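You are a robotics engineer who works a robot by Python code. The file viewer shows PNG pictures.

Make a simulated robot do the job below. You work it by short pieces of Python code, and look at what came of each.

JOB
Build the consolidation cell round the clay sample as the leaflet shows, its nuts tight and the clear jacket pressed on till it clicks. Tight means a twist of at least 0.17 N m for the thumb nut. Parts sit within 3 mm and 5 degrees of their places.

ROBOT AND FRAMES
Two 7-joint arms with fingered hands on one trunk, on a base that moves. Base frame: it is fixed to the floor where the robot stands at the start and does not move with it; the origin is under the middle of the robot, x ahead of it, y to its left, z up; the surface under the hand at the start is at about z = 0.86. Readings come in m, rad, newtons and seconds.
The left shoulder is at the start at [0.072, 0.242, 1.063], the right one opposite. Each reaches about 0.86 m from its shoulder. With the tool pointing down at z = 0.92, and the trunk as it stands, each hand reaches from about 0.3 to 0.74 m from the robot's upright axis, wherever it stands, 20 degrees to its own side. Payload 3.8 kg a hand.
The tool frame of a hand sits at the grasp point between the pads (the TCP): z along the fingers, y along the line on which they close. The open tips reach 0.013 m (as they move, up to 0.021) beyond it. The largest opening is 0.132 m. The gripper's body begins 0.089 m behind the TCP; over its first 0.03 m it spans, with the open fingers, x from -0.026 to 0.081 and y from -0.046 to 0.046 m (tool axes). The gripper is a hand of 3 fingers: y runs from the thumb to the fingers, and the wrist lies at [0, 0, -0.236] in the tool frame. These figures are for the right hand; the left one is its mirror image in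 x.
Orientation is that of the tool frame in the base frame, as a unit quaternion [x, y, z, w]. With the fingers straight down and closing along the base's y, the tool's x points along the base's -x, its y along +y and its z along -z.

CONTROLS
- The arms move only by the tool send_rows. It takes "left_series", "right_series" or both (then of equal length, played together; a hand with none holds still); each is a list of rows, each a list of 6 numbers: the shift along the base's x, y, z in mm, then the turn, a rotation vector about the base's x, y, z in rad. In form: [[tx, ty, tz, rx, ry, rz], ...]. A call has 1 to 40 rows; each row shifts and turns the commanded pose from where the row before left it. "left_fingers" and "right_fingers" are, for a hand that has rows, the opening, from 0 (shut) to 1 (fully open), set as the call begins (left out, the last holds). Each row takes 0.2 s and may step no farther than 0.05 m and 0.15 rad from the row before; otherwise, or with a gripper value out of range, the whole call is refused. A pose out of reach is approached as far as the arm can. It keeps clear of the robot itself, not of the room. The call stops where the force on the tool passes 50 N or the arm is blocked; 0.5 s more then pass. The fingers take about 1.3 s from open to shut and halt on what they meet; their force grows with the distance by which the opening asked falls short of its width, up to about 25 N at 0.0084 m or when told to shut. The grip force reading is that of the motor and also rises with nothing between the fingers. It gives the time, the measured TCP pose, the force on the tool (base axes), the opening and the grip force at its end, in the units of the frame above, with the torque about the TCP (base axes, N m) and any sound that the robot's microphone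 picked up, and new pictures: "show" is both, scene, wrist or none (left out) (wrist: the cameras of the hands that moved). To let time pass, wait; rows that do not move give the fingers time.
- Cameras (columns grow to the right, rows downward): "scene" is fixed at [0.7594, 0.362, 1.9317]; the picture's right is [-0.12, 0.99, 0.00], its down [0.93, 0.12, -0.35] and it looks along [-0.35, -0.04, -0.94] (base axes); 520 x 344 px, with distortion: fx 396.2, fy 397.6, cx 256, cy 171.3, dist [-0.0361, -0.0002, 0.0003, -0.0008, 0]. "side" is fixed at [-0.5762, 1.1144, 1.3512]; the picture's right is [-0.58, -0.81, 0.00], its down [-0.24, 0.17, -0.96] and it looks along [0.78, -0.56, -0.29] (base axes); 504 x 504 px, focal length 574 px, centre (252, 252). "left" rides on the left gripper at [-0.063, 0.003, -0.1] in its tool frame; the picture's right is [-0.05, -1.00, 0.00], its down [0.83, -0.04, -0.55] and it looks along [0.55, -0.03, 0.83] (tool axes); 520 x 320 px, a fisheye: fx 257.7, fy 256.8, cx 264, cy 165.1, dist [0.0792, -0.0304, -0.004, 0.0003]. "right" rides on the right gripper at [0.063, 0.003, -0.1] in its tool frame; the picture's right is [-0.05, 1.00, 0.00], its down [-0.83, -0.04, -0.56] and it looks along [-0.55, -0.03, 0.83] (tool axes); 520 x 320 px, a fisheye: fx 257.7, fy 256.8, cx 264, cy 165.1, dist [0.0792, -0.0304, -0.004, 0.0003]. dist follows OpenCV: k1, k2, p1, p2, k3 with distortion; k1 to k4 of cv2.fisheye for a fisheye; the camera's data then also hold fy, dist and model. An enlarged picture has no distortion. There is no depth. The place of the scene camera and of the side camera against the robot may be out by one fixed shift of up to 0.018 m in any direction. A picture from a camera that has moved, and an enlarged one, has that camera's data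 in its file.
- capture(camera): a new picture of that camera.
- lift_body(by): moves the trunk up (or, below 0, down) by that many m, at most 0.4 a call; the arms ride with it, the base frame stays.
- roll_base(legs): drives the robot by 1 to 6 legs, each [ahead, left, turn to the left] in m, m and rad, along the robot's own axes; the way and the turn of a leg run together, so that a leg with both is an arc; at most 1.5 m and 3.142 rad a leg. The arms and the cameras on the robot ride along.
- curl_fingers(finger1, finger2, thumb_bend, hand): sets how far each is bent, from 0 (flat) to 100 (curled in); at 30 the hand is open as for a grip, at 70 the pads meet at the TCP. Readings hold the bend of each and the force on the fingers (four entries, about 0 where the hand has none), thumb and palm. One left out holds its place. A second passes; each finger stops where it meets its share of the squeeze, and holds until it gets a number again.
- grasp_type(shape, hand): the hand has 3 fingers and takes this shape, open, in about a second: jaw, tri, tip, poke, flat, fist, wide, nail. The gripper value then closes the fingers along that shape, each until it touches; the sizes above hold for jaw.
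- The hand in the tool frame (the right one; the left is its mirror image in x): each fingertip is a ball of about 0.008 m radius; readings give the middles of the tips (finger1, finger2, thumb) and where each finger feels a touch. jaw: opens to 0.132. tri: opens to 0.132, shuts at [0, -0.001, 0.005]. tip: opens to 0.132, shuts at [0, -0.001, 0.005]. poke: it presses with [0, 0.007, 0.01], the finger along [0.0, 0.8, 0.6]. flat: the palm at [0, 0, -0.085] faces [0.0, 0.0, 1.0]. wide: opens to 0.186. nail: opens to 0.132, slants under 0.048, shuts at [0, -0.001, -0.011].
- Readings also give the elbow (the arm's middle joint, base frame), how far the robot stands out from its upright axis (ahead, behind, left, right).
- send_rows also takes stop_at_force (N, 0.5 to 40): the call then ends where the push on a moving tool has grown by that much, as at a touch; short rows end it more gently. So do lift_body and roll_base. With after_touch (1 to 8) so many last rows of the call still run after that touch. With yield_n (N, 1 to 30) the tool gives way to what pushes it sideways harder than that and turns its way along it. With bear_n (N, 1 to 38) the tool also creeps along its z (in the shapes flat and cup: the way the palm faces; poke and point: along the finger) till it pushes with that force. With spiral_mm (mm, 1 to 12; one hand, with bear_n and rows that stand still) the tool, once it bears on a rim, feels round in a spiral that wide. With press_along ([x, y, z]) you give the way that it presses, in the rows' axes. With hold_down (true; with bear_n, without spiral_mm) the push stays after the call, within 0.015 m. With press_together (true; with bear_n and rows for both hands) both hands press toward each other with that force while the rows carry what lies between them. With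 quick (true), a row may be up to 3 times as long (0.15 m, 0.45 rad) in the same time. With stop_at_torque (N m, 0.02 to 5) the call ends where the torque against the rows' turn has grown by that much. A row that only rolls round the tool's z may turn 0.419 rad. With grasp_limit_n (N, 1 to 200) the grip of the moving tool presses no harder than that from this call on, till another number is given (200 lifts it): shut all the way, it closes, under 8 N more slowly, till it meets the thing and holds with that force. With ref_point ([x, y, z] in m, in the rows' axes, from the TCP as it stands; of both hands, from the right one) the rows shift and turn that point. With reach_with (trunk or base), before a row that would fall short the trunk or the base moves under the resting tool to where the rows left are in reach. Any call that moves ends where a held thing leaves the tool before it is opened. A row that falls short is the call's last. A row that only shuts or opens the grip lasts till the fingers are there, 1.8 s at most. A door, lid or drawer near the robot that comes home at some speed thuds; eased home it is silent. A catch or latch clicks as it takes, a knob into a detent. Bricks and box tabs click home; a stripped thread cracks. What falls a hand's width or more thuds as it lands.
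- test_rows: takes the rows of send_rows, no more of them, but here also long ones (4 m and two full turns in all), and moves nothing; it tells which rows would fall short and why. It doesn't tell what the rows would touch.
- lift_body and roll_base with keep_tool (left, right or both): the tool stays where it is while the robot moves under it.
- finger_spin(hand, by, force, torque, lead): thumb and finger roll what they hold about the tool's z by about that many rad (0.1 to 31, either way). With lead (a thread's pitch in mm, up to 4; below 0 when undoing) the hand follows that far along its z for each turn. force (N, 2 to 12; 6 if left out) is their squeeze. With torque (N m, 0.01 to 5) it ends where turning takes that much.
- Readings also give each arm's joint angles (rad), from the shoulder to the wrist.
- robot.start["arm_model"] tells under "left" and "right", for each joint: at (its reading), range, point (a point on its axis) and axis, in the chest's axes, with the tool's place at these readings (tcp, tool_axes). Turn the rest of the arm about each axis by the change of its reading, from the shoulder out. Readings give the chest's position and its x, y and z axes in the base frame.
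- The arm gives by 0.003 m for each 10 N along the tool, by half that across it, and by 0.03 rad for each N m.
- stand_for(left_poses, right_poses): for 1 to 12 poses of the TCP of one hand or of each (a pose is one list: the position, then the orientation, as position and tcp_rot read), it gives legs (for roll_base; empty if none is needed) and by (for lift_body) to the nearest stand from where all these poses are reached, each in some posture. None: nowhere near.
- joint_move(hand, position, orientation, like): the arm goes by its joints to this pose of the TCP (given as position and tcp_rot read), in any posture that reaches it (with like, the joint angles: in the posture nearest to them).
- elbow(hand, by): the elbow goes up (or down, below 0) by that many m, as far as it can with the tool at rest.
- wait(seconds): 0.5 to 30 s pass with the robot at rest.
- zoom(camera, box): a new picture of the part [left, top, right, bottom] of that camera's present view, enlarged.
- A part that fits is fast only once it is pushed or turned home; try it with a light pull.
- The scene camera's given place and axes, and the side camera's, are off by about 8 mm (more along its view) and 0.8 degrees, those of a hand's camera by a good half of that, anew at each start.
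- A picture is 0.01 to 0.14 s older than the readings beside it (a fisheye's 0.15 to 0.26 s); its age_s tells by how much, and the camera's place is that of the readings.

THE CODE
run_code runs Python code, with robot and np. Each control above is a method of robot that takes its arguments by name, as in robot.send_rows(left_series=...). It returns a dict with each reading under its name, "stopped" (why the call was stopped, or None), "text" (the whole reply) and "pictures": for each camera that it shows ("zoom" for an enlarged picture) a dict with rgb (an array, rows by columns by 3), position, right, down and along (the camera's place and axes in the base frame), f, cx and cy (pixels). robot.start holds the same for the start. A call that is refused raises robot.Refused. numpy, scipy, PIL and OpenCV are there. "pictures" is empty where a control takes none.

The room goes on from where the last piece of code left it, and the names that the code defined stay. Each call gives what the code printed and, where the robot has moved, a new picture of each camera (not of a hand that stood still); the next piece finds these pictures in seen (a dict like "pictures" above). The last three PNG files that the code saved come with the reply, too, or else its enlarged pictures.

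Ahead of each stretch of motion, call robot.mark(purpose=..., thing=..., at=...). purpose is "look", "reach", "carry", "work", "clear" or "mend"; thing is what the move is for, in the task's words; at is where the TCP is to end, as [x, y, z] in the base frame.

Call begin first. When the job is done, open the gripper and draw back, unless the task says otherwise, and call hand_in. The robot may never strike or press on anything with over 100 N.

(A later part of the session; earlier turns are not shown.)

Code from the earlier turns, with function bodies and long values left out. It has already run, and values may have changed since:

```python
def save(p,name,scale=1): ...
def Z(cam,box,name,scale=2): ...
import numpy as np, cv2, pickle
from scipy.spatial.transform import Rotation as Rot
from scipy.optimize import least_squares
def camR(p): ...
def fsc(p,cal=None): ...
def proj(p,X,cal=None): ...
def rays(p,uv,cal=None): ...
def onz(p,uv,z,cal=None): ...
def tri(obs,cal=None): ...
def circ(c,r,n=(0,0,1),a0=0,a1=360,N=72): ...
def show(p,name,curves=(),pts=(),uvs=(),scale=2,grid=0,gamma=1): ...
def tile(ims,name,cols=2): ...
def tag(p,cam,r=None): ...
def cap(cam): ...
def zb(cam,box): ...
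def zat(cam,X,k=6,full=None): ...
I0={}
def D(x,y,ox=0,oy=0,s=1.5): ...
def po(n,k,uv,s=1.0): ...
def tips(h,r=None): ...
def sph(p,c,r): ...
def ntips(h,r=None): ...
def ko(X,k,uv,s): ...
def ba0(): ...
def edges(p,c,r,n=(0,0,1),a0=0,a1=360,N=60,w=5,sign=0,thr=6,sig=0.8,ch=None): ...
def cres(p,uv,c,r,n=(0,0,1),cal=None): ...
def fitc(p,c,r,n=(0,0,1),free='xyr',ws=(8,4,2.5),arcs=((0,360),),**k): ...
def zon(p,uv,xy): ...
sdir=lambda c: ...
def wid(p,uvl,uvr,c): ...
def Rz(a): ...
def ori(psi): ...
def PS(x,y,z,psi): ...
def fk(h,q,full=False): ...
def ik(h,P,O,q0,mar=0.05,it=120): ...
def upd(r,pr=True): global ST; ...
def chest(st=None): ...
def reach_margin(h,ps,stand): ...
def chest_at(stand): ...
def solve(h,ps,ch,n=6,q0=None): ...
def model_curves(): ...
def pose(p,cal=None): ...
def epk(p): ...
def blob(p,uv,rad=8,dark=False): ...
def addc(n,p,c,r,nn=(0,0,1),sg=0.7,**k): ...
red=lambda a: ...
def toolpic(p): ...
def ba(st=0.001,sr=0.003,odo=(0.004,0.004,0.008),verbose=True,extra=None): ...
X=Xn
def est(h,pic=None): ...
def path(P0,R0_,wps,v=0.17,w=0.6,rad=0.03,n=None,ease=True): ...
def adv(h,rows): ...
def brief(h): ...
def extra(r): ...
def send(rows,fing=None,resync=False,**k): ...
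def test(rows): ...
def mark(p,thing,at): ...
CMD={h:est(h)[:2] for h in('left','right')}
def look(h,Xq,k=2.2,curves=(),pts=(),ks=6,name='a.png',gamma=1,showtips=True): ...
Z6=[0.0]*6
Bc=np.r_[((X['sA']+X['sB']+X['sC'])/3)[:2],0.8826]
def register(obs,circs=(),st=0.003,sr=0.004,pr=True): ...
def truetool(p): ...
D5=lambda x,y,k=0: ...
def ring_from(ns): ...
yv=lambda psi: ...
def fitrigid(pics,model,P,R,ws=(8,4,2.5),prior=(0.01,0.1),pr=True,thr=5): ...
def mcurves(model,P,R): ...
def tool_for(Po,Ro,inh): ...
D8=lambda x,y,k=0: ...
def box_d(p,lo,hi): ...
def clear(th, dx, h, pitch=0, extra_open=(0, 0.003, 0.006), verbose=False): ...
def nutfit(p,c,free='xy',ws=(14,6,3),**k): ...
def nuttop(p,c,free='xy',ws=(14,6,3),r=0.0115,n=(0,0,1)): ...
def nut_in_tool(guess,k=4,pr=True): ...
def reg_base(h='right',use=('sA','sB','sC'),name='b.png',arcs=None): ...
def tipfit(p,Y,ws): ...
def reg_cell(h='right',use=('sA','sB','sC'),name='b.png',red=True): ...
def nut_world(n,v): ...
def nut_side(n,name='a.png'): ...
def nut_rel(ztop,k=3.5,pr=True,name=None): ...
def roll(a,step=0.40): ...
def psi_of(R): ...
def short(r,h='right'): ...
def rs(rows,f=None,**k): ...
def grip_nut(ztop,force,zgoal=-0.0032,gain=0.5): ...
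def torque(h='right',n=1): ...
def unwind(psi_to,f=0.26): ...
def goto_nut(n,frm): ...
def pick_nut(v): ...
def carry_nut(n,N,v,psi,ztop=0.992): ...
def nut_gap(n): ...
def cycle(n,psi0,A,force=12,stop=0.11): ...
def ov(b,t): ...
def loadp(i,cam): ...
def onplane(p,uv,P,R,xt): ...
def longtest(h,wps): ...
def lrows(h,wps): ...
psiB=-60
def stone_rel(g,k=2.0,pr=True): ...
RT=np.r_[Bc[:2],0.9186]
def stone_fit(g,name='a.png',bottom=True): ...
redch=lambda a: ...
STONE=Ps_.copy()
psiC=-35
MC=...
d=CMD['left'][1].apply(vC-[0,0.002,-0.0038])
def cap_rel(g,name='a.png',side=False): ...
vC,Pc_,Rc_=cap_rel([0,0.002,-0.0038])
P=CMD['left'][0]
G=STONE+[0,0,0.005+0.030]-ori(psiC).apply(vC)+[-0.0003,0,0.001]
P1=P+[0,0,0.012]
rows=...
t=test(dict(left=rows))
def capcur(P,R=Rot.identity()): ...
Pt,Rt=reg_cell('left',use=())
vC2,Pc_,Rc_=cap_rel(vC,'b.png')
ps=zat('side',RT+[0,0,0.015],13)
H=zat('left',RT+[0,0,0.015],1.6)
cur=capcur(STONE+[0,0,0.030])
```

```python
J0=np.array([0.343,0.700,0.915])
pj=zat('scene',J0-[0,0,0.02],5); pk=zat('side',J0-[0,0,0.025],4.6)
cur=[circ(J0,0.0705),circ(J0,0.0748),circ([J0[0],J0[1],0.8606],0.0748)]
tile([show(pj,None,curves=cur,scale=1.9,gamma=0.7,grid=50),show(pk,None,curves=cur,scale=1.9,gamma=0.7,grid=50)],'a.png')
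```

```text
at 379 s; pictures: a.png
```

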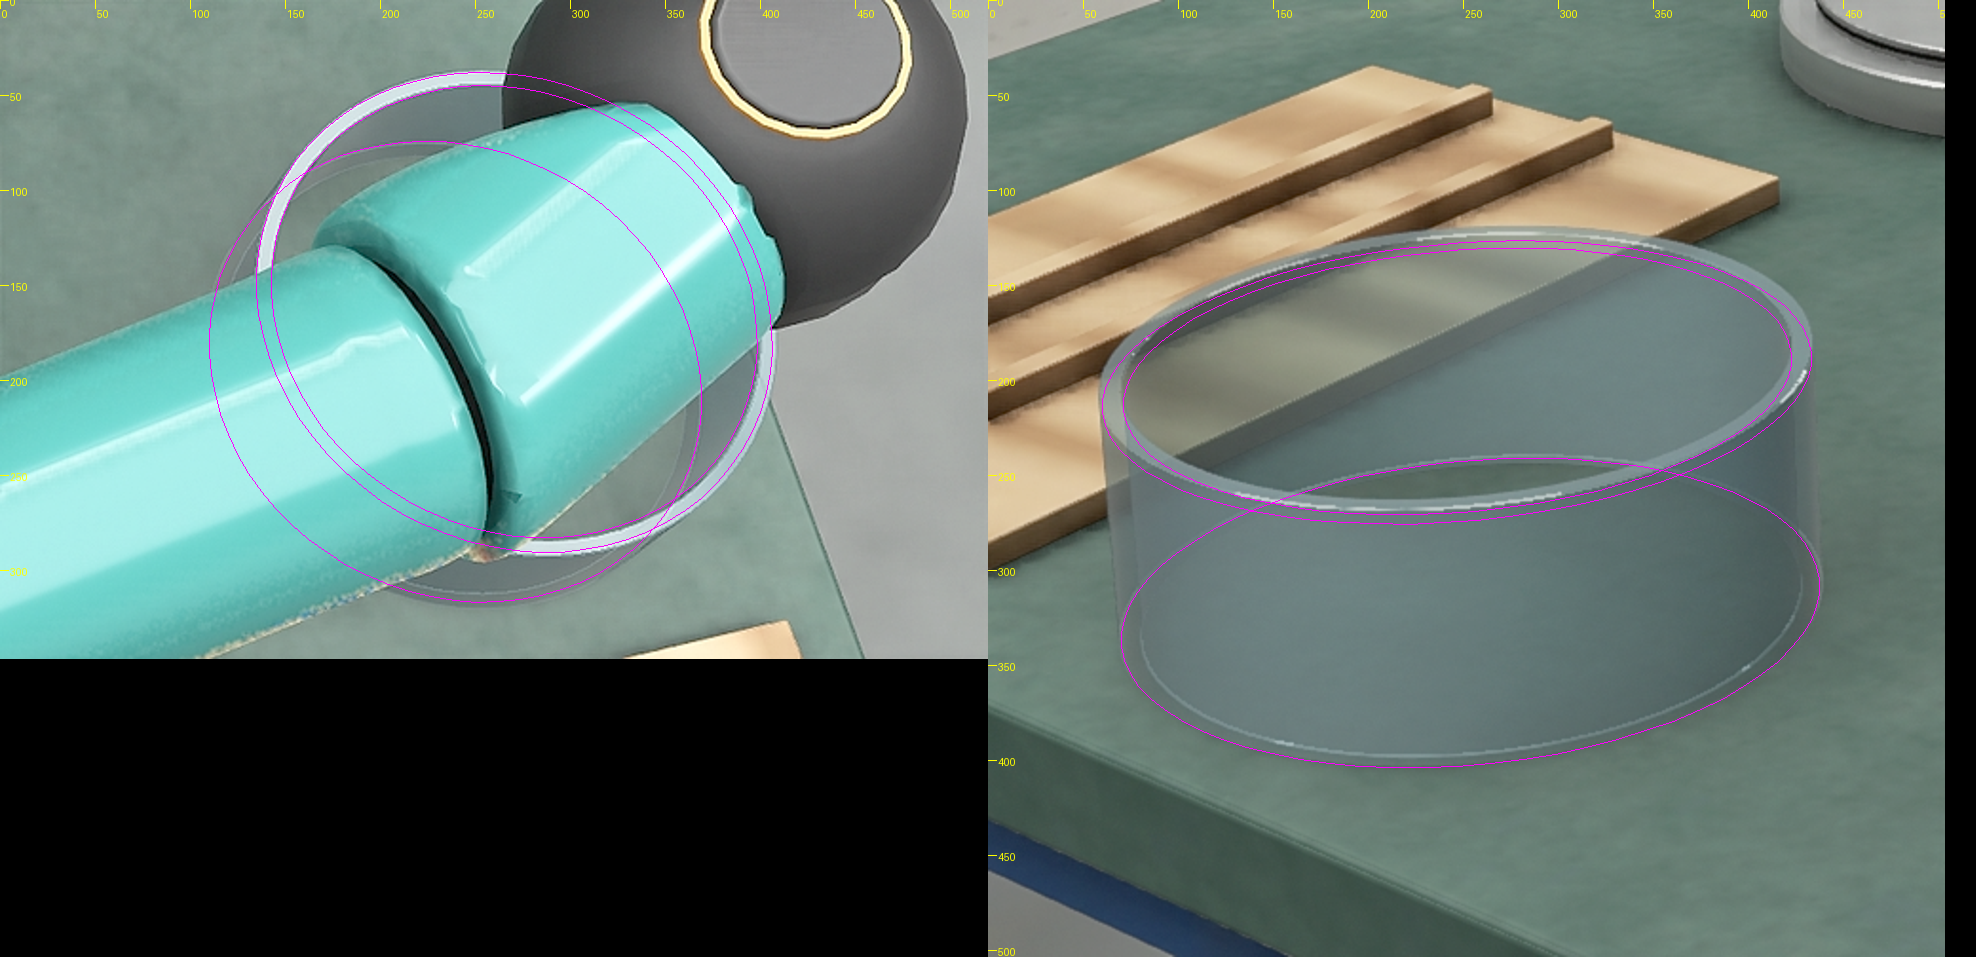

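```python
x=np.array([0.3435,0.7003,0.9178,0.0752,0.0707])
for w in(4,3,2):
    c=x[:3]; E=[]
    E.append((pj,np.vstack([edges(pj,c,x[3],a0=a,a1=b,N=25,w=w,sign=-1,thr=15) for a,b in((10,85),(190,262))]),0,3))
    E.append((pj,np.vstack([edges(pj,c,x[4],a0=a,a1=b,N=25,w=w,sign=1,thr=15) for a,b in((10,85),(190,262))]),0,4))
    E.append((pk,edges(pk,c,x[3],N=120,w=w,thr=5),0,3)); E.append((pk,edges(pk,c,x[4],N=120,w=w,thr=5),0,4))
    E.append((pk,edges(pk,[c[0],c[1],0.8608],x[3],a0=70,a1=250,N=60,w=w,thr=4),1,3))
    s=least_squares(lambda x:np.concatenate([cres(p,uv,[x[0],x[1],0.8608 if b else x[2]],x[k]) for p,uv,b,k in E]),x,x_scale=1e-3,loss='cauchy',f_scale=0.7); x=s.x
print(x,np.median(np.abs(s.fun)))
JT=x[:3].copy(); JRo,JRi=x[3],x[4]
tile([show(q,None,uvs=[uv for p,uv,_,_ in E if p is q],scale=1.7,gamma=0.7) for q in(pj,pk)],'b.png')
print([ (k,v['cam'] if isinstance(v,dict) and 'cam' in v else type(v)) for k,v in list(I0.items())])
full=cap('right'); z1=zb('right',[400,0,520,120]); z2=zb('right',[390,110,520,240])
pb1=zat('side',Bc+[-0.03,0.065,-0.006],20); 
tile([show(z1,None,scale=1.2),show(z2,None,scale=1.2),show(pb1,None,scale=1.2,gamma=0.7,curves=[circ(Bc,0.0695),circ(Bc-[0,0,0.008],0.0793),circ(Bc-[0,0,0.008],0.0707)])],'a.png',3)
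```

```text
[0.3441 0.6996 0.9178 0.0755 0.0707] 0.4156709527550152
[(('base', 'scene'), 'scene'), (('base', 'side'), 'side'), (('stone', 'scene'), 'scene'), (('stone', 'side'), 'side'), (('sample', 'scene'), 'scene'), (('sample', 'side'), 'side'), (('cap', 'scene'), 'scene'), (('cap', 'side'), 'side'), (('pale', 'scene'), 'scene'), (('pale', 'side'), 'side'), (('jacket', 'scene'), 'scene'), (('jacket', 'side'), 'side'), (('nuts', 'scene'), 'scene'), (('nuts', 'side'), 'side'), (('ball', 'scene'), 'scene'), (('ball', 'side'), 'side'), (('blue', 'scene'), 'scene'), (('blue', 'side'), 'side'), (('red', 'scene'), 'scene'), (('red', 'side'), 'side'), (('stone', 'left'), 'left'), (('sample', 'left'), 'left'), (('cap', 'left'), 'left'), (('nuts', 'left'), 'left'), (('jacket', 'left'), 'left'), (('stone', 'right'), 'right'), (('cap', 'right'), 'right'), (('nuts', 'right'), 'right'), (('ball', 'right'), 'right'), (('base', 'right'), 'right'), (('Lth', 'scene'), 'scene'), (('Lf', 'scene'), 'scene'), (('Rf', 'scene'), 'scene'), (('Rth', 'scene'), 'scene'), (('Lth', 'side'), 'side'), (('Lf', 'side'), 'side'), (('Rf', 'side'), 'side'), (('Lth', 'left'), 'left'), (('Lf', 'left'), 'left'), (('Rf', 'right'), 'right'), (('Rth', 'right'), 'right')]
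at 379 s; pictures: b.png, a.png
```

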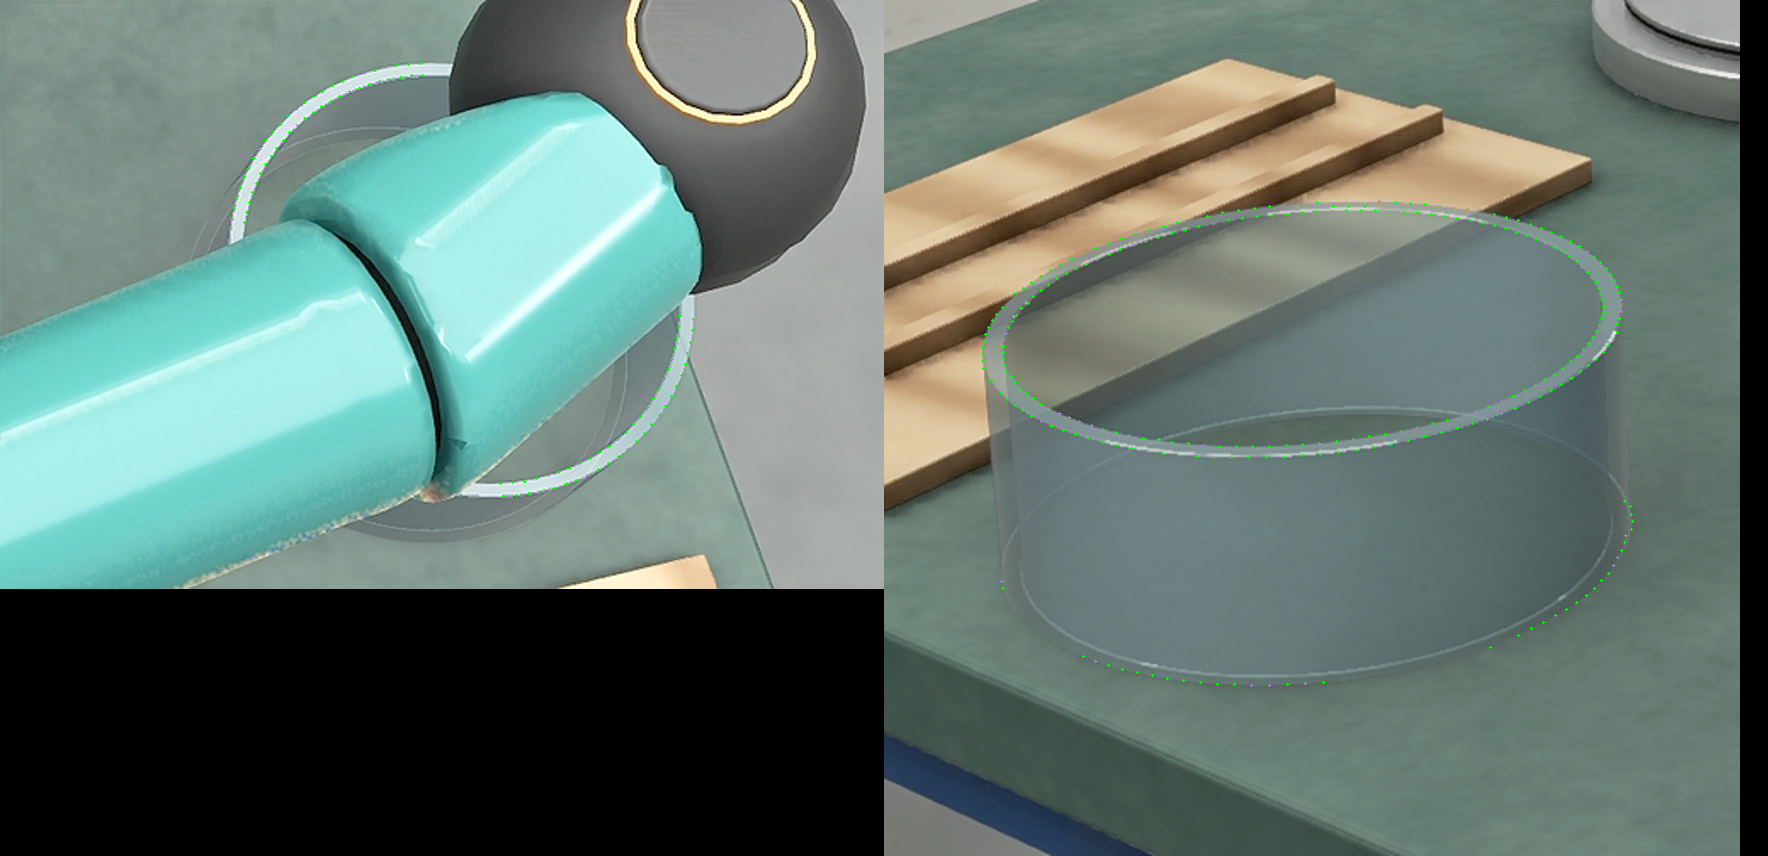

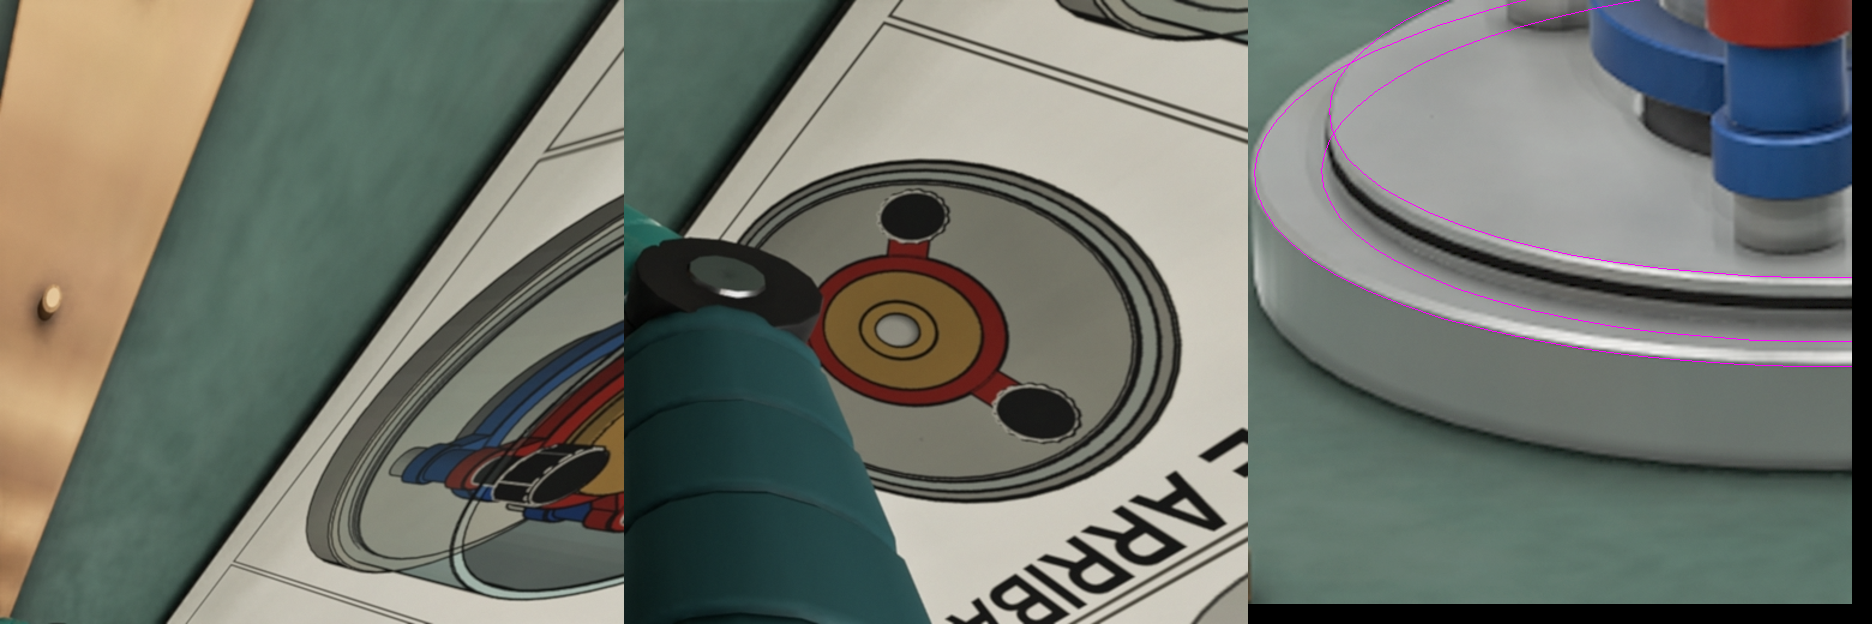

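```python
full=cap('right'); Pt,Rt=truetool(full); H=zat('right',X['ball'],5,full)
def ballfit(p,c,r=0.008,ws=(14,8,4,2.5),free='xyz',arcs=((0,360),),**k):
    c=np.array(c,float); t=pose(p)[0]
    for w in ws:
        D=np.linalg.norm(c-t); n=(t-c)/D; rc=r*np.sqrt(1-(r/D)**2); cc=c+n*r*r/D
        uv=np.vstack([edges(p,cc,rc,n,a0,a1,N=int((a1-a0)/5),w=w,**k) for a0,a1 in arcs]); _,d=rays(p,uv); d=d/np.linalg.norm(d,axis=1)[:,None]
        def un(x):
            v=dict(x=c[0],y=c[1],z=c[2],r=r); v.update(dict(zip(free,x))); return np.array([v['x'],v['y'],v['z']]),v['r']
        def res(x):
            cc,rr=un(x); D=np.linalg.norm(cc-t); return (np.arccos(np.clip(d@((cc-t)/D),-1,1))-np.arcsin(rr/D))*p['f']
        s=least_squares(res,[dict(x=c[0],y=c[1],z=c[2],r=r)[f] for f in free],x_scale=1e-3,loss='cauchy',f_scale=max(0.6,w/4)); c,r=un(s.x)
    g=np.abs(s.fun)<1.5; return c,r,uv[g],np.sqrt(np.mean(s.fun[g]**2))
cB,rB,uv,e=ballfit(H,X['ball'],free='xyr',thr=4); print(cB,rB,len(uv),e,Rt.inv().apply(cB-Pt)*1000)
cB2,_,_,_=ballfit(H,cB,0.008,ws=(4,2.5),thr=4); print(cB2,Rt.inv().apply(cB2-Pt)*1000)
show(H,'a.png',uvs=[uv],curves=[sph(H,cB,rB)],scale=1.8,gamma=0.6,grid=50)
```

```text
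[ 0.4858 -0.1077  0.8804] 0.007948332260803846 66 0.38975856114418495 [-1.2554  3.2298 29.5916]
[ 0.486  -0.1081  0.8796] [-1.6723  3.2355 30.4485]
at 379 s; pictures: a.png
```

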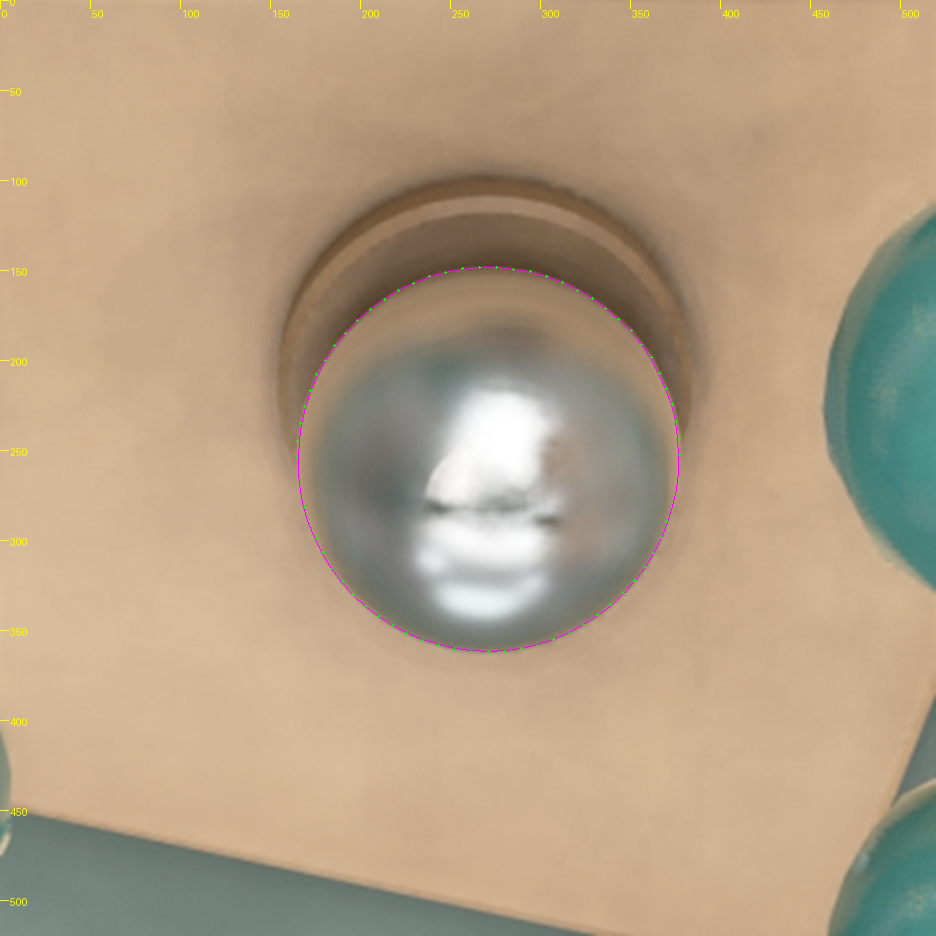

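```python
CAPT=Pc_.copy()
mark('clear','brass cap',CMD['left'][0]+[0,0,0.04])
P=CMD['left'][0]
r=send(dict(left=[Z6,Z6,[0,0,3,0,0,0],[0,0,12,0,0,0],[0,0,16,0,0,0]]),dict(left=0.30))
psiJ=-35; GJ=np.r_[JT[:2],0.952]
P=CMD['left'][0]
ll=path(*CMD['left'],[([P[0]-0.02,P[1]+0.025,0.992],None),([GJ[0]+0.04,GJ[1]-0.05,0.985],ori(psiJ)),(GJ+[0,0,0.012],None),(GJ,None)],v=0.18,rad=0.02)+[Z6,Z6]
# right: down to the ball
full=cap('right'); Pt,Rt=truetool(full); Bw=np.array([0.4859,-0.1079,0.8800])
RB=ori(psiB)*Rot.from_euler('x',-3,degrees=True); inhB=np.array([0,0.0032,0.0052])
rerr=(Rt*CMD['right'][1].inv()).as_rotvec(); d=Bw-RB.apply(inhB)-Pt; Pr0=CMD['right'][0]; print(d,rerr)
rr=path(*CMD['right'],[(Pr0+d*[1,1,0.45],RB),(Pr0+d+[0,0,0.001],None)],v=0.04,rad=0.003)
rr=[Z6]*max(0,len(ll)-len(rr)-2)+rr
t=test(dict(left=ll,right=rr)); assert 'every row' in t['text']
mark('reach','steel ball',Pr0+d); r=send(dict(left=ll,right=rr),dict(left=1.0,right=0.16))
full=cap('right'); Pt,Rt=truetool(full); H=zat('right',Bw,3.5,full)
cB,rB,uv,e=ballfit(H,Pt+Rt.apply(inhB),0.00797,thr=4); print(cB,len(uv),e,Rt.inv().apply(cB-Pt)*1000)
ps=zat('side',RT+[0,0,0.015],13)
tile([show(H,None,uvs=[uv],curves=[sph(H,cB,rB)],scale=1.7,gamma=0.6,grid=50),show(ps,None,curves=capcur(CAPT),scale=1.7,gamma=0.6)],'a.png')
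```

```text
text: left joints allow a turn about the tool's z of: [1.745, -4.189]
left t 381.7 est [0.572  0.4043 0.9762] -cmd(mm) [[1.6, -3.1, -0.3], [-0.3, -1.7, -1.1], [0.2, -1.6, -0.2]] rot err [-3.1  3.9 -2.6]
   F [-0.1, -0.1, -0.3] T [-0.02, -0.02, 0.0] w 0.0402 grip 0.1 ff [0.1, 0.2, 0.0, 0.0, 0.0, 0.0] tips [[-0.0127, 0.0271, 0.0045], [0.0119, 0.0283, 0.0052], [0.0001, -0.0285, 0.0034]] q [1.705, 0.494, -1.264, 1.356, -1.536, 1.588, -1.115] elbow [0.4008, 0.652, 1.2058]
[ 0.0005 -0.0013 -0.025 ] [-0.0017  0.0047 -0.0086]
test: every row is in reach
left fingertips at the last pose, as now bent (base frame): [[0.37, 0.715, 0.946], [0.351, 0.729, 0.946], [0.328, 0.676, 0.947]]
right fingertips at the last pose, as now bent (base frame): [[0.497, -0.089, 0.882], [0.509, -0.109, 0.882], [0.463, -0.122, 0.88]]
  text: left_mean force: [-0.14, -0.52, 0.03] | right_mean force: [-0.15, -0.12, 0.73] | left joints allow a turn about the tool's z of: [1.571, -4.189] | right joints allow a turn about the tool's z of: [3.142, -2.793]
left t 384.8 est [0.3437 0.7001 0.9508] -cmd(mm) [[-0.8, -0.2, -0.7], [-1.1, 0.6, -1.6], [0.7, 1.3, -1.3]] rot err [-3.4  3.1 -2.5]
   F [0.3, -0.4, 0.0] T [-0.02, -0.04, 0.02] w 0.1316 grip 0.0 ff [0.0, 0.1, 0.0, 0.0, 0.0, 0.0] tips [[-0.0126, 0.0746, 0.0045], [0.0121, 0.0742, 0.0056], [-0.0005, -0.0748, 0.0039]] q [1.243, 1.684, -1.15, 2.386, -1.496, 1.349, -1.318] elbow [0.1346, 0.905, 1.2524]
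right t 384.8 est [ 0.4826 -0.1101  0.8856] -cmd(mm) [[-0.9, 1.1, 0.9], [-0.8, 1.8, -0.4], [0.0, 1.7, 0.6]] rot err [-3.6  9.  -9.5]
   F [0.1, -0.1, 0.9] T [0.02, 0.0, -0.04] w 0.0211 grip 0.1 ff [0.1, 0.1, 0.0, 0.0, 0.2, 0.1] tips [[0.0122, 0.0181, 0.0051], [-0.0124, 0.0188, 0.0057], [-0.0004, -0.0192, 0.0035]] q [0.684, 1.894, -0.998, 1.909, 1.756, -1.0, -0.126] elbow [0.2235, -0.1875, 1.2669]
[ 0.4866 -0.1084  0.88  ] 69 0.533450958643407 [-0.3712  3.396   5.9031]
at 385 s; pictures: scene, right, left, side, a.png
```

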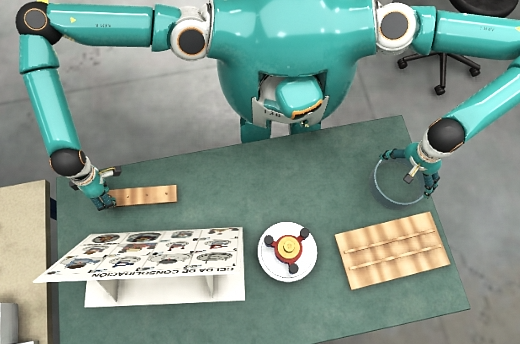

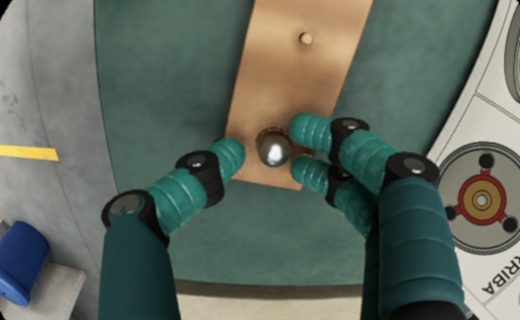

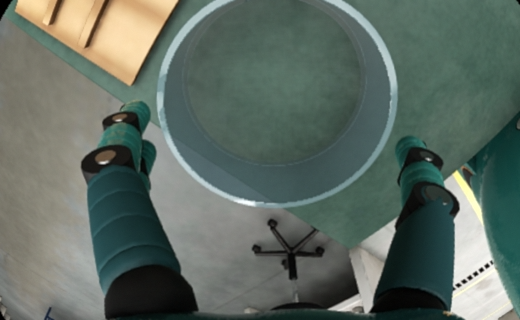

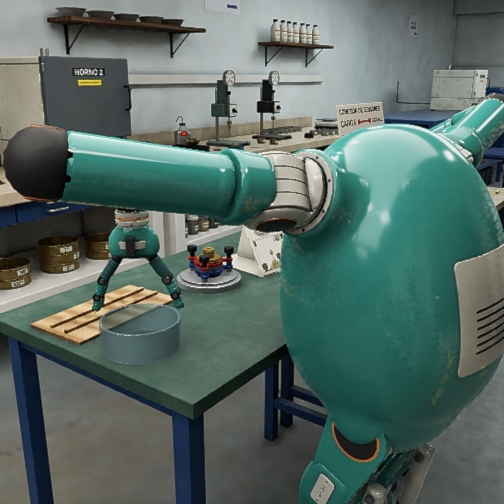

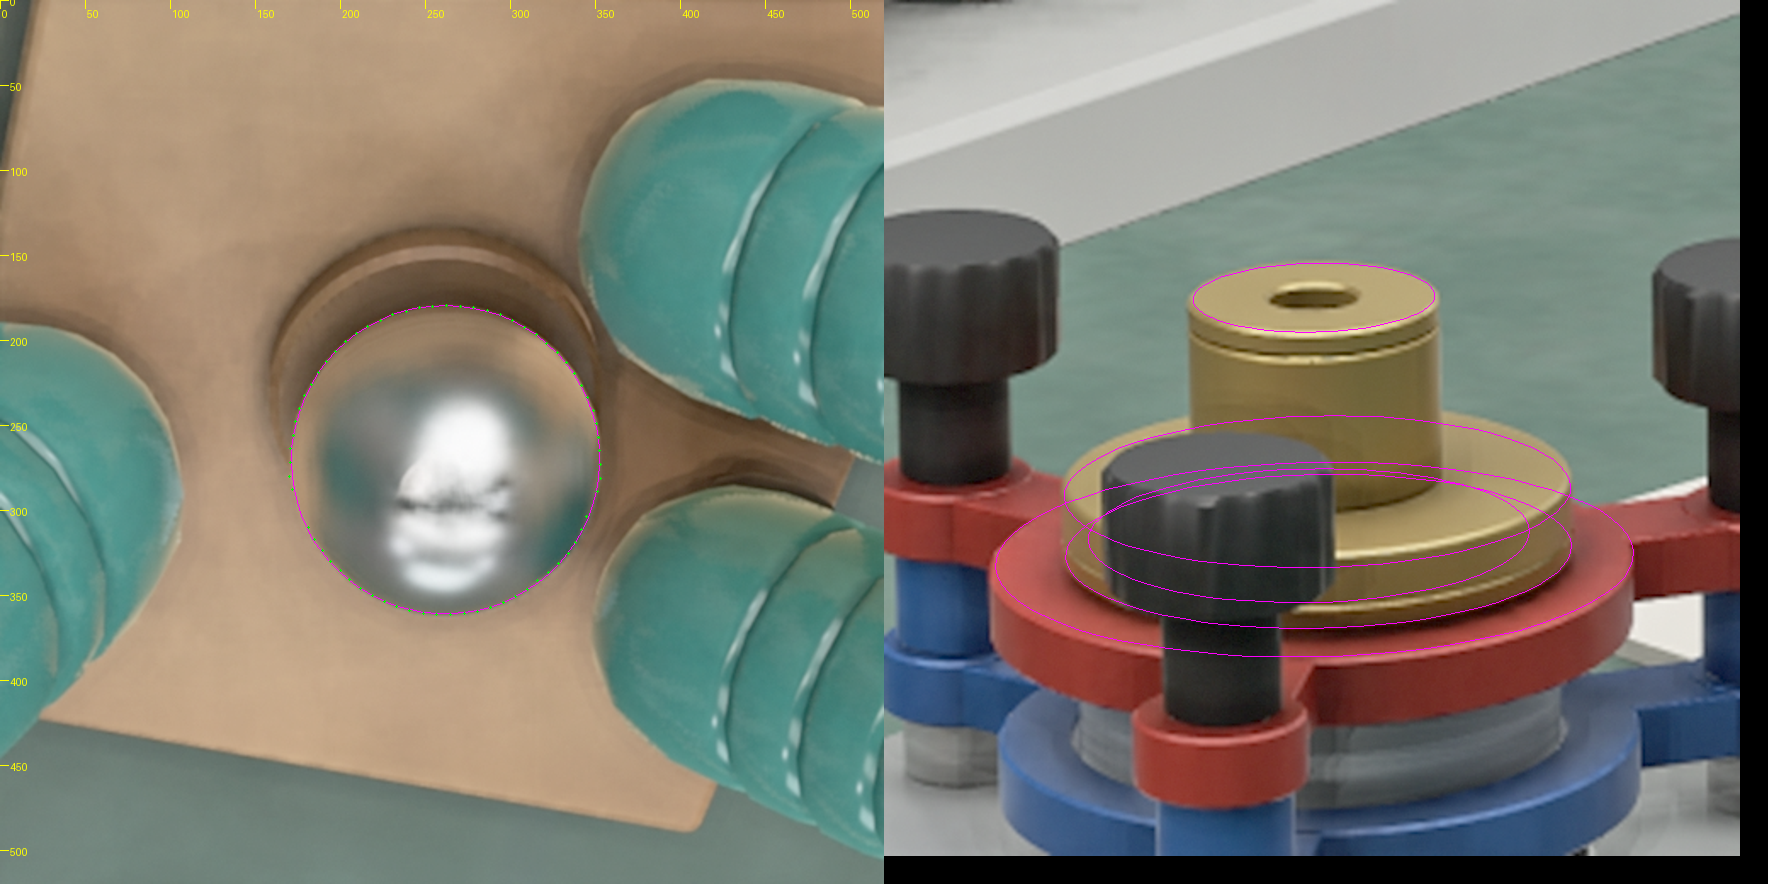

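```python
r=send(dict(right=[[0,0,-0.9,0,0,0],Z6,Z6,Z6,Z6]),dict(right=0.0),grasp_limit_n=5)
full=cap('right'); Pt,Rt=truetool(full); H=zat('right',Bw,3.5,full)
cB,rB,uv,e=ballfit(H,Pt+Rt.apply(inhB),0.00797,thr=4); vB=Rt.inv().apply(cB-Pt); print(cB,len(uv),e,vB*1000)
show(H,'a.png',uvs=[uv],curves=[sph(H,cB,rB)],scale=1.7,gamma=0.6,grid=50)
```

```text
text: left_mean force: [0.14, 0.15, -0.11] | right_mean force: [0.13, -0.41, 2.39] | right_touch: [[0.0059, 0.0075, 0.0051], [-0.0065, 0.0079, 0.0054], [0.0, -0.0082, 0.0077]] | right joints allow a turn about the tool's z of: [3.142, -2.793]
right t 386.6 est [ 0.4825 -0.11    0.8852] -cmd(mm) [[-1.0, 1.1, 1.5], [-1.1, 2.1, -0.0], [0.0, 1.6, 1.2]] rot err [-3.8  9.1 -9.3]
   F [-0.4, -0.1, 2.7] T [-0.03, 0.02, -0.01] w 0.0059 grip 5.2 ff [2.5, 3.1, 0.1, 0.0, 6.9, 0.1] tips [[0.0116, 0.0109, 0.004], [-0.0122, 0.0116, 0.0065], [0.0003, -0.0114, 0.0044]] q [0.684, 1.892, -0.998, 1.909, 1.754, -1.002, -0.126] elbow [0.2235, -0.1875, 1.2669]
[ 0.4864 -0.1085  0.8802] 45 0.41251129610073534 [-0.3452  3.2542  5.4947]
at 387 s; pictures: scene, right, side, a.png
```

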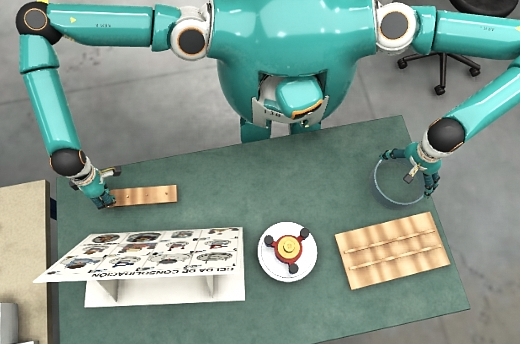

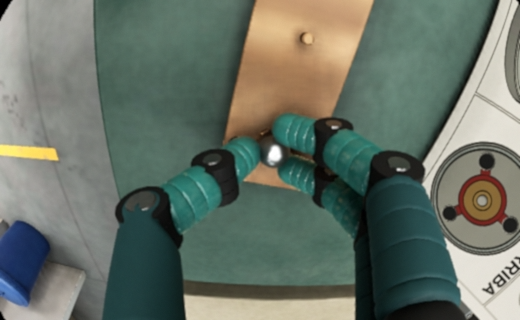

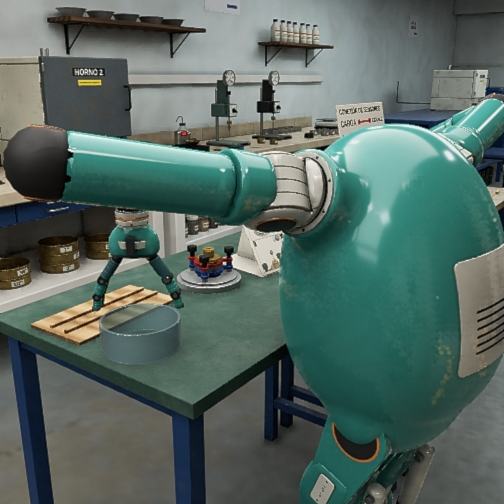

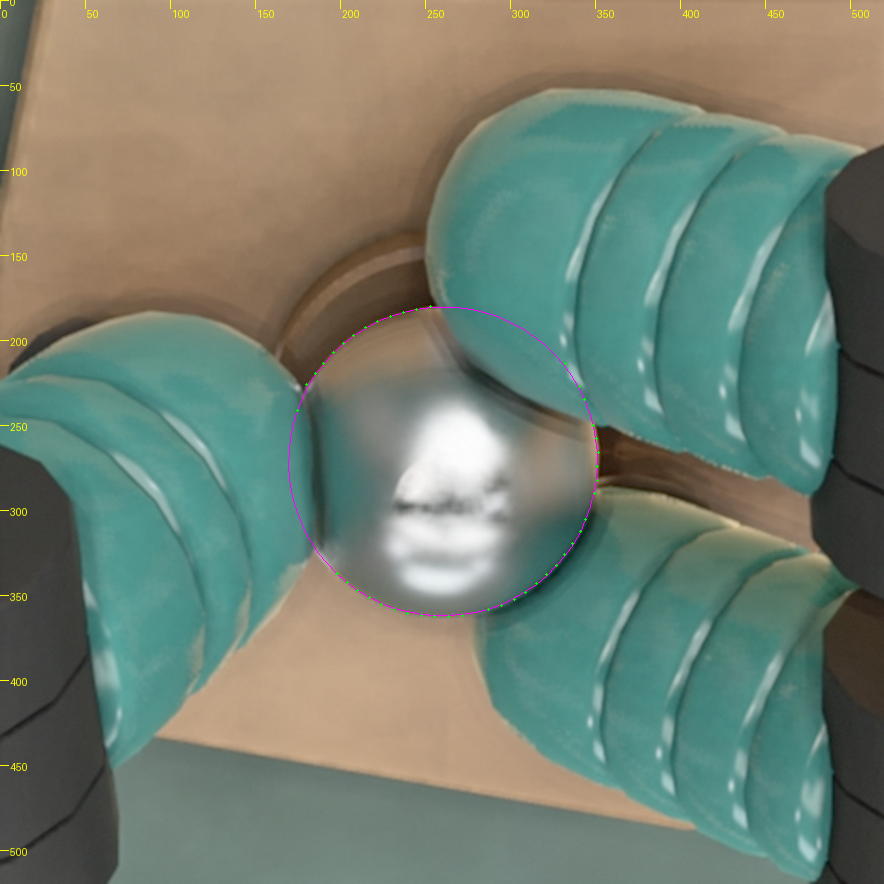

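```python
GBc=CAPT+[0,0,0.0145]-RB.apply(vB)
mark('carry','steel ball',GBc-[0,0,0.005])
r=send(dict(right=[[0,0,3,0,0,0],[0,0,7,0,0,0],[0,0,9,0,0,0]]),grasp_limit_n=6)
full=cap('right'); Pt,Rt=truetool(full); H=zat('right',Pt+Rt.apply(vB),3.5,full)
cB,rB,uv,e=ballfit(H,Pt+Rt.apply(vB),0.00797,thr=4,ws=(6,4,2.5)); vB2=Rt.inv().apply(cB-Pt); print(cB,len(uv),e,vB2*1000)
show(H,'a.png',uvs=[uv],curves=[sph(H,cB,rB)],scale=1.2,gamma=0.6,grid=50)
```

```text
text: right_touch: [[0.006, 0.0069, 0.005], [-0.0068, 0.008, 0.006], [-0.0005, -0.0054, 0.005]] | right joints allow a turn about the tool's z of: [3.142, -2.793]
right t 387.7 est [ 0.483  -0.1093  0.9026] -cmd(mm) [[-0.1, 1.7, -1.5], [-1.7, 2.0, -1.3], [1.4, 3.3, 0.6]] rot err [-3.1  7.6 -7.4]
   F [0.5, -0.2, -0.3] T [-0.03, 0.0, 0.0] w 0.0054 grip 6.2 ff [2.9, 4.1, 0.0, 0.1, 6.0, 0.0] tips [[0.0116, 0.0109, 0.004], [-0.0122, 0.0116, 0.0065], [0.0003, -0.0114, 0.0044]] q [0.698, 1.927, -0.981, 1.922, 1.789, -1.026, -0.14] elbow [0.2161, -0.1843, 1.2776]
[ 0.4877 -0.107   0.8983] 45 0.45483399248732453 [-0.3962  3.1334  5.7562]
at 388 s; pictures: scene, right, side, a.png
```

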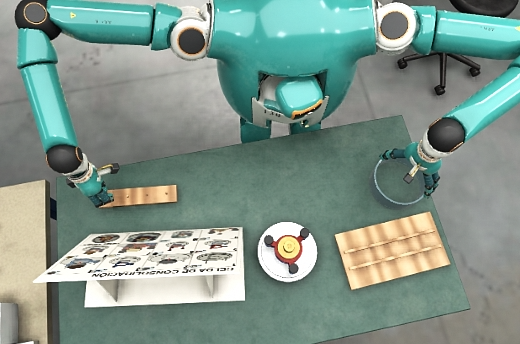

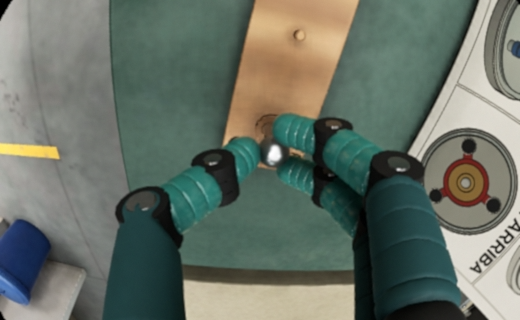

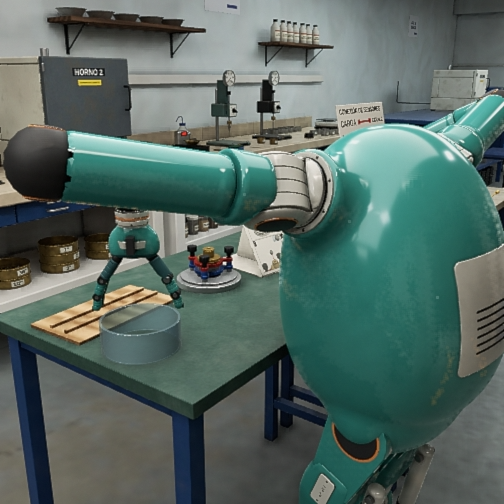

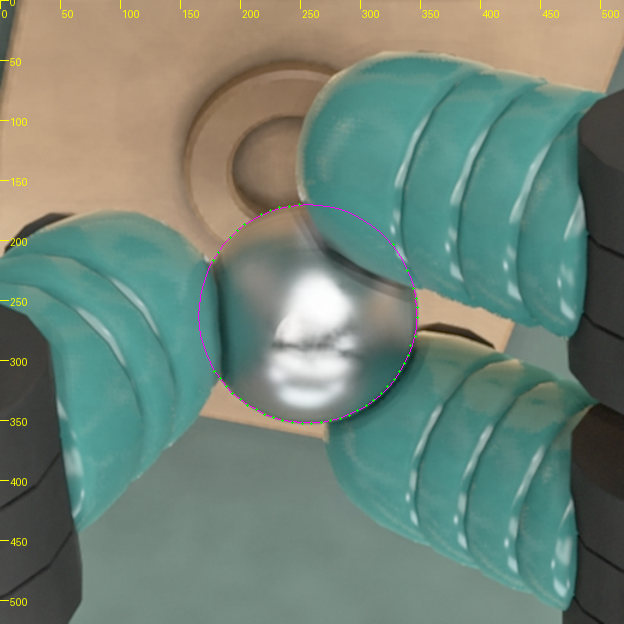

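```python
vB=vB2; GBc=CAPT+[0,0,0.0150]-RB.apply(vB)+[-0.0005,-0.001,0.0005]; P=CMD['right'][0]
rows=path(*CMD['right'],[([P[0]-0.004,P[1]+0.015,0.935],None),([0.465,0.17,0.985],None),([0.497,0.33,0.992],None),([GBc[0],GBc[1],0.992],None),(GBc,None)],v=0.17,rad=0.015)+[Z6,Z6]
t=test(dict(right=rows)); assert 'every row' in t['text']
r=send(dict(right=rows))
def ball_world(name='a.png'):
    Pt,Rt=reg_cell('right',use=()); full=cap('right'); g=Pt+Rt.apply(vB); H=zat('right',g-[0,0,0.004],3.2,full)
    cB,_,uv,e=ballfit(H,g,0.00797,thr=4,ws=(6,4,2.5)); print('in tool',Rt.inv().apply(cB-Pt)*1000,'rel cap top',(cB-CAPT)*1000,len(uv),e)
    ps=zat('side',CAPT+[0,0,0.006],25); cur=[circ(CAPT,0.0054),circ(CAPT,0.0134)]
    tile([show(H,None,uvs=[uv],curves=cur+[sph(H,cB,0.00797),circ(CAPT-[0,0,0.0222],0.02785)],scale=1.7,gamma=0.6,grid=50),show(ps,None,curves=cur+[sph(ps,cB,0.00797)],scale=1.7,gamma=0.6,grid=50)],name); return cB,H,ps
cB,H,ps=ball_world()
```

```text
test: every row is in reach
right fingertips at the last pose, as now bent (base frame): [[0.572, 0.424, 0.966], [0.585, 0.403, 0.965], [0.558, 0.402, 0.966]]
  text: left_mean force: [-0.32, 0.04, 0.2] | right_mean force: [-0.11, -0.09, -0.53] | right_touch: [[0.0063, 0.0069, 0.0045], [-0.007, 0.0084, 0.0051], [-0.0002, -0.0049, 0.005]] | right joints allow a turn about the tool's z of: [2.269, -3.84]
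right t 392.3 est [0.5678 0.4087 0.9686] -cmd(mm) [[-0.5, 2.2, -1.9], [-1.6, 3.2, -2.6], [0.6, 2.8, -0.2]] rot err [ 2.5  3.8 -9.7]
   F [-0.1, -0.2, 0.4] T [0.02, -0.01, -0.02] w 0.0069 grip 5.9 ff [3.0, 4.7, 0.1, 0.1, 5.7, 0.0] tips [[0.0116, 0.0109, 0.004], [-0.0119, 0.0116, 0.005], [-0.0003, -0.011, 0.0041]] q [1.525, 0.532, -1.063, 1.494, 1.407, -1.696, 0.86] elbow [0.4752, 0.118, 1.1603]
registered [ 0.  -1.1 -1.7  2.4  0.8 -0. ] res [] rms 0.28
tool [0.5689 0.4078 0.9681] [ 0.54  1.84 -2.1 ] [ 3.5  3.4 -9.5]
in tool [-0.3712  3.4218  5.5498] rel cap top [ 0.2677  0.9844 13.6169] 45 0.5235932658996465
at 392 s; pictures: scene, right, side, a.png
```

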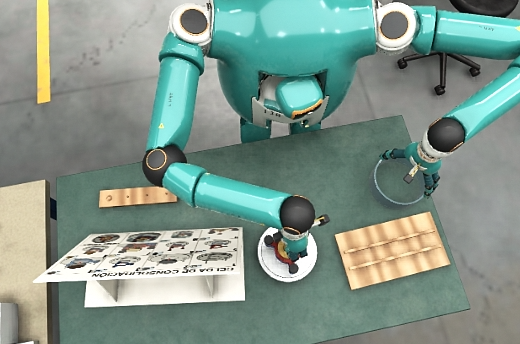

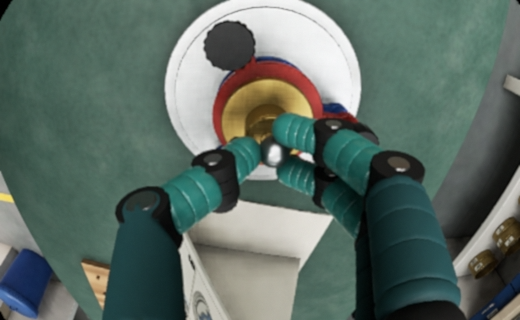

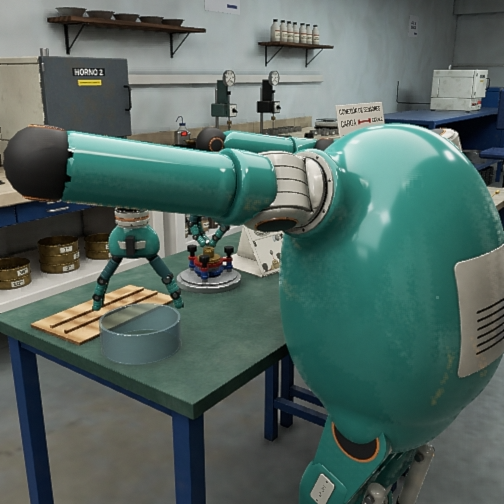

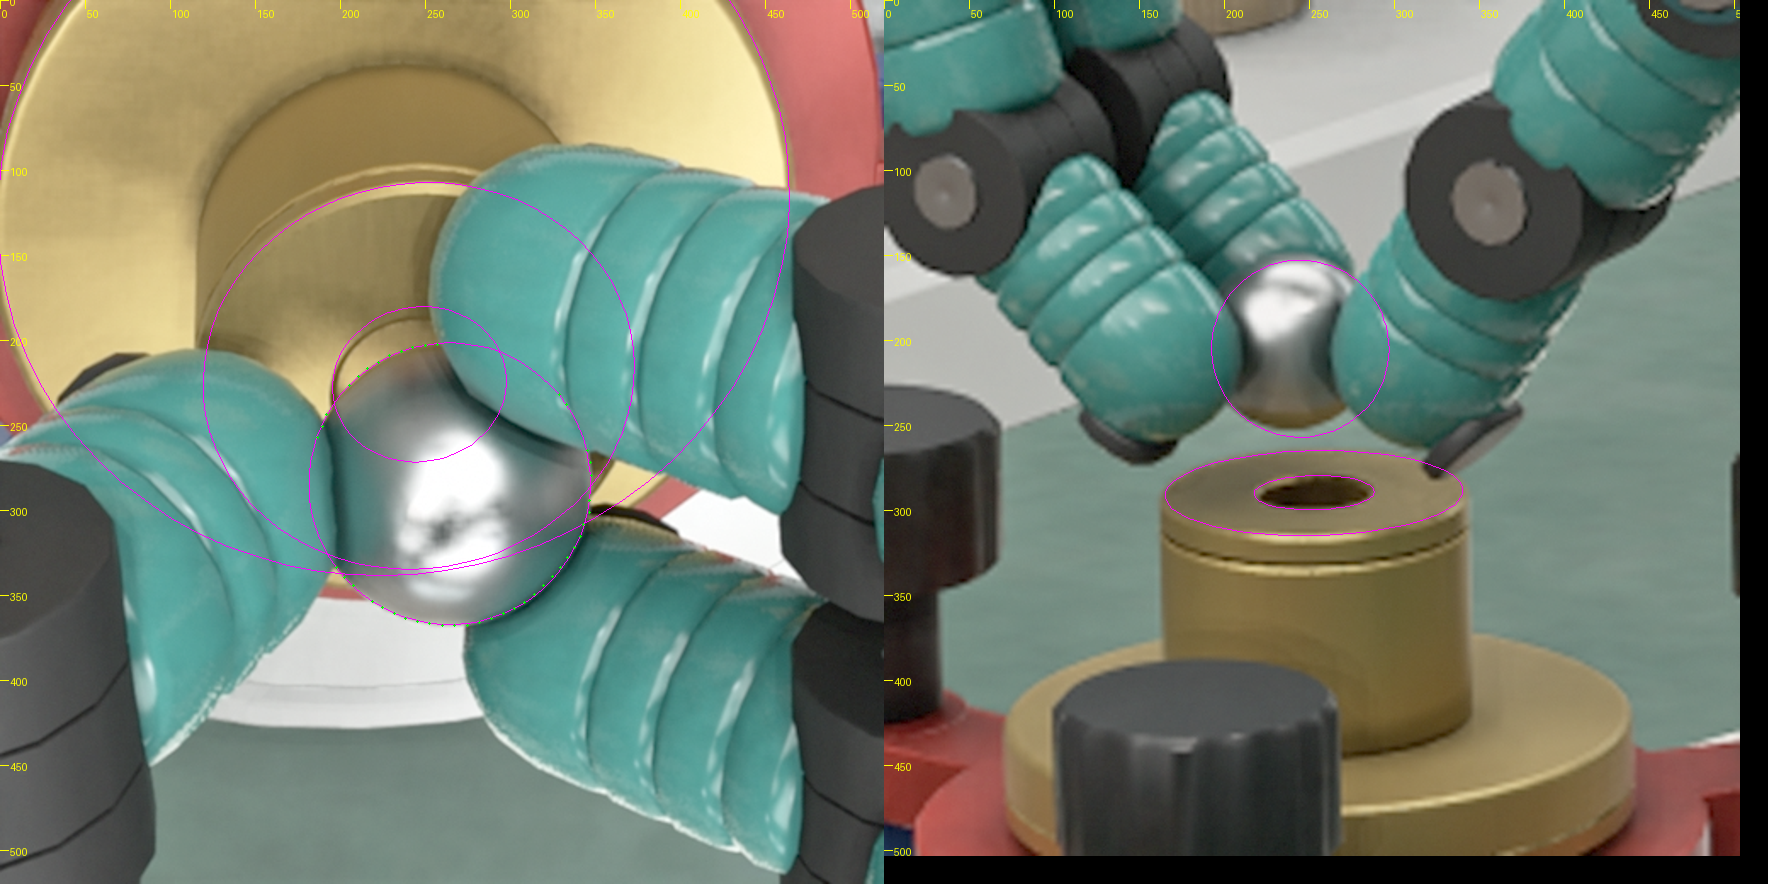

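```python
def ball_vs_socket(cB,H,ps):
    # socket
    s1,_,u1,e1=fitc(H,CAPT+[0.0004,-0.0007,0],0.0054,free='xy',ws=(5,3),arcs=((125,215),),sign=1,thr=5)
    s2,_,u2,e2=fitc(ps,CAPT,0.0134,free='yz',ws=(4,2.5),arcs=((-80,40),),thr=5)
    u3=edges(ps,CAPT,0.0054,N=40,w=3,sign=1,thr=10)
    u4=edges(H,s1,0.0134,a0=115,a1=190,N=20,w=4,thr=3,sign=1)
    s=least_squares(lambda c:np.r_[cres(H,u1,c,0.0054),cres(ps,u3,c,0.0054),cres(ps,u2,c,0.0134)],CAPT,x_scale=1e-3,loss='cauchy').x
    print('socket',(s-CAPT)*1000)
    t=pose(ps)[0]; b,_,u5,e=ballfit(ps,cB+[0,0,0.0005],0.00797,ws=(6,4,3),free='yz',thr=5)
    th=pose(H)[0]; d1=(cB-th)/np.linalg.norm(cB-th); d2=(b-t)/np.linalg.norm(b-t); A=np.c_[d1,-d2]; l=np.linalg.lstsq(A,t-th,rcond=None)[0]; q1=th+l[0]*d1; q2=t+l[1]*d2
    print('ball - socket',(q1-s)*1000,(q2-s)*1000)
    tile([show(H,None,uvs=[u1],curves=[circ(s,0.0054),circ(s,0.0134)],scale=1.7,gamma=0.6),show(ps,None,uvs=[u2,u3,u5],curves=[sph(ps,q2,0.00797)],scale=1.7,gamma=0.6)],'a.png')
    return (q1+q2)/2-s,s
dB,SOCK=ball_vs_socket(cB,H,ps)
```

```text
socket [ 0.0965 -0.4555  0.0228]
ball - socket [ 0.2011  1.398  13.5058] [ 0.1796  1.3552 13.5189]
at 392 s; pictures: a.png
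```

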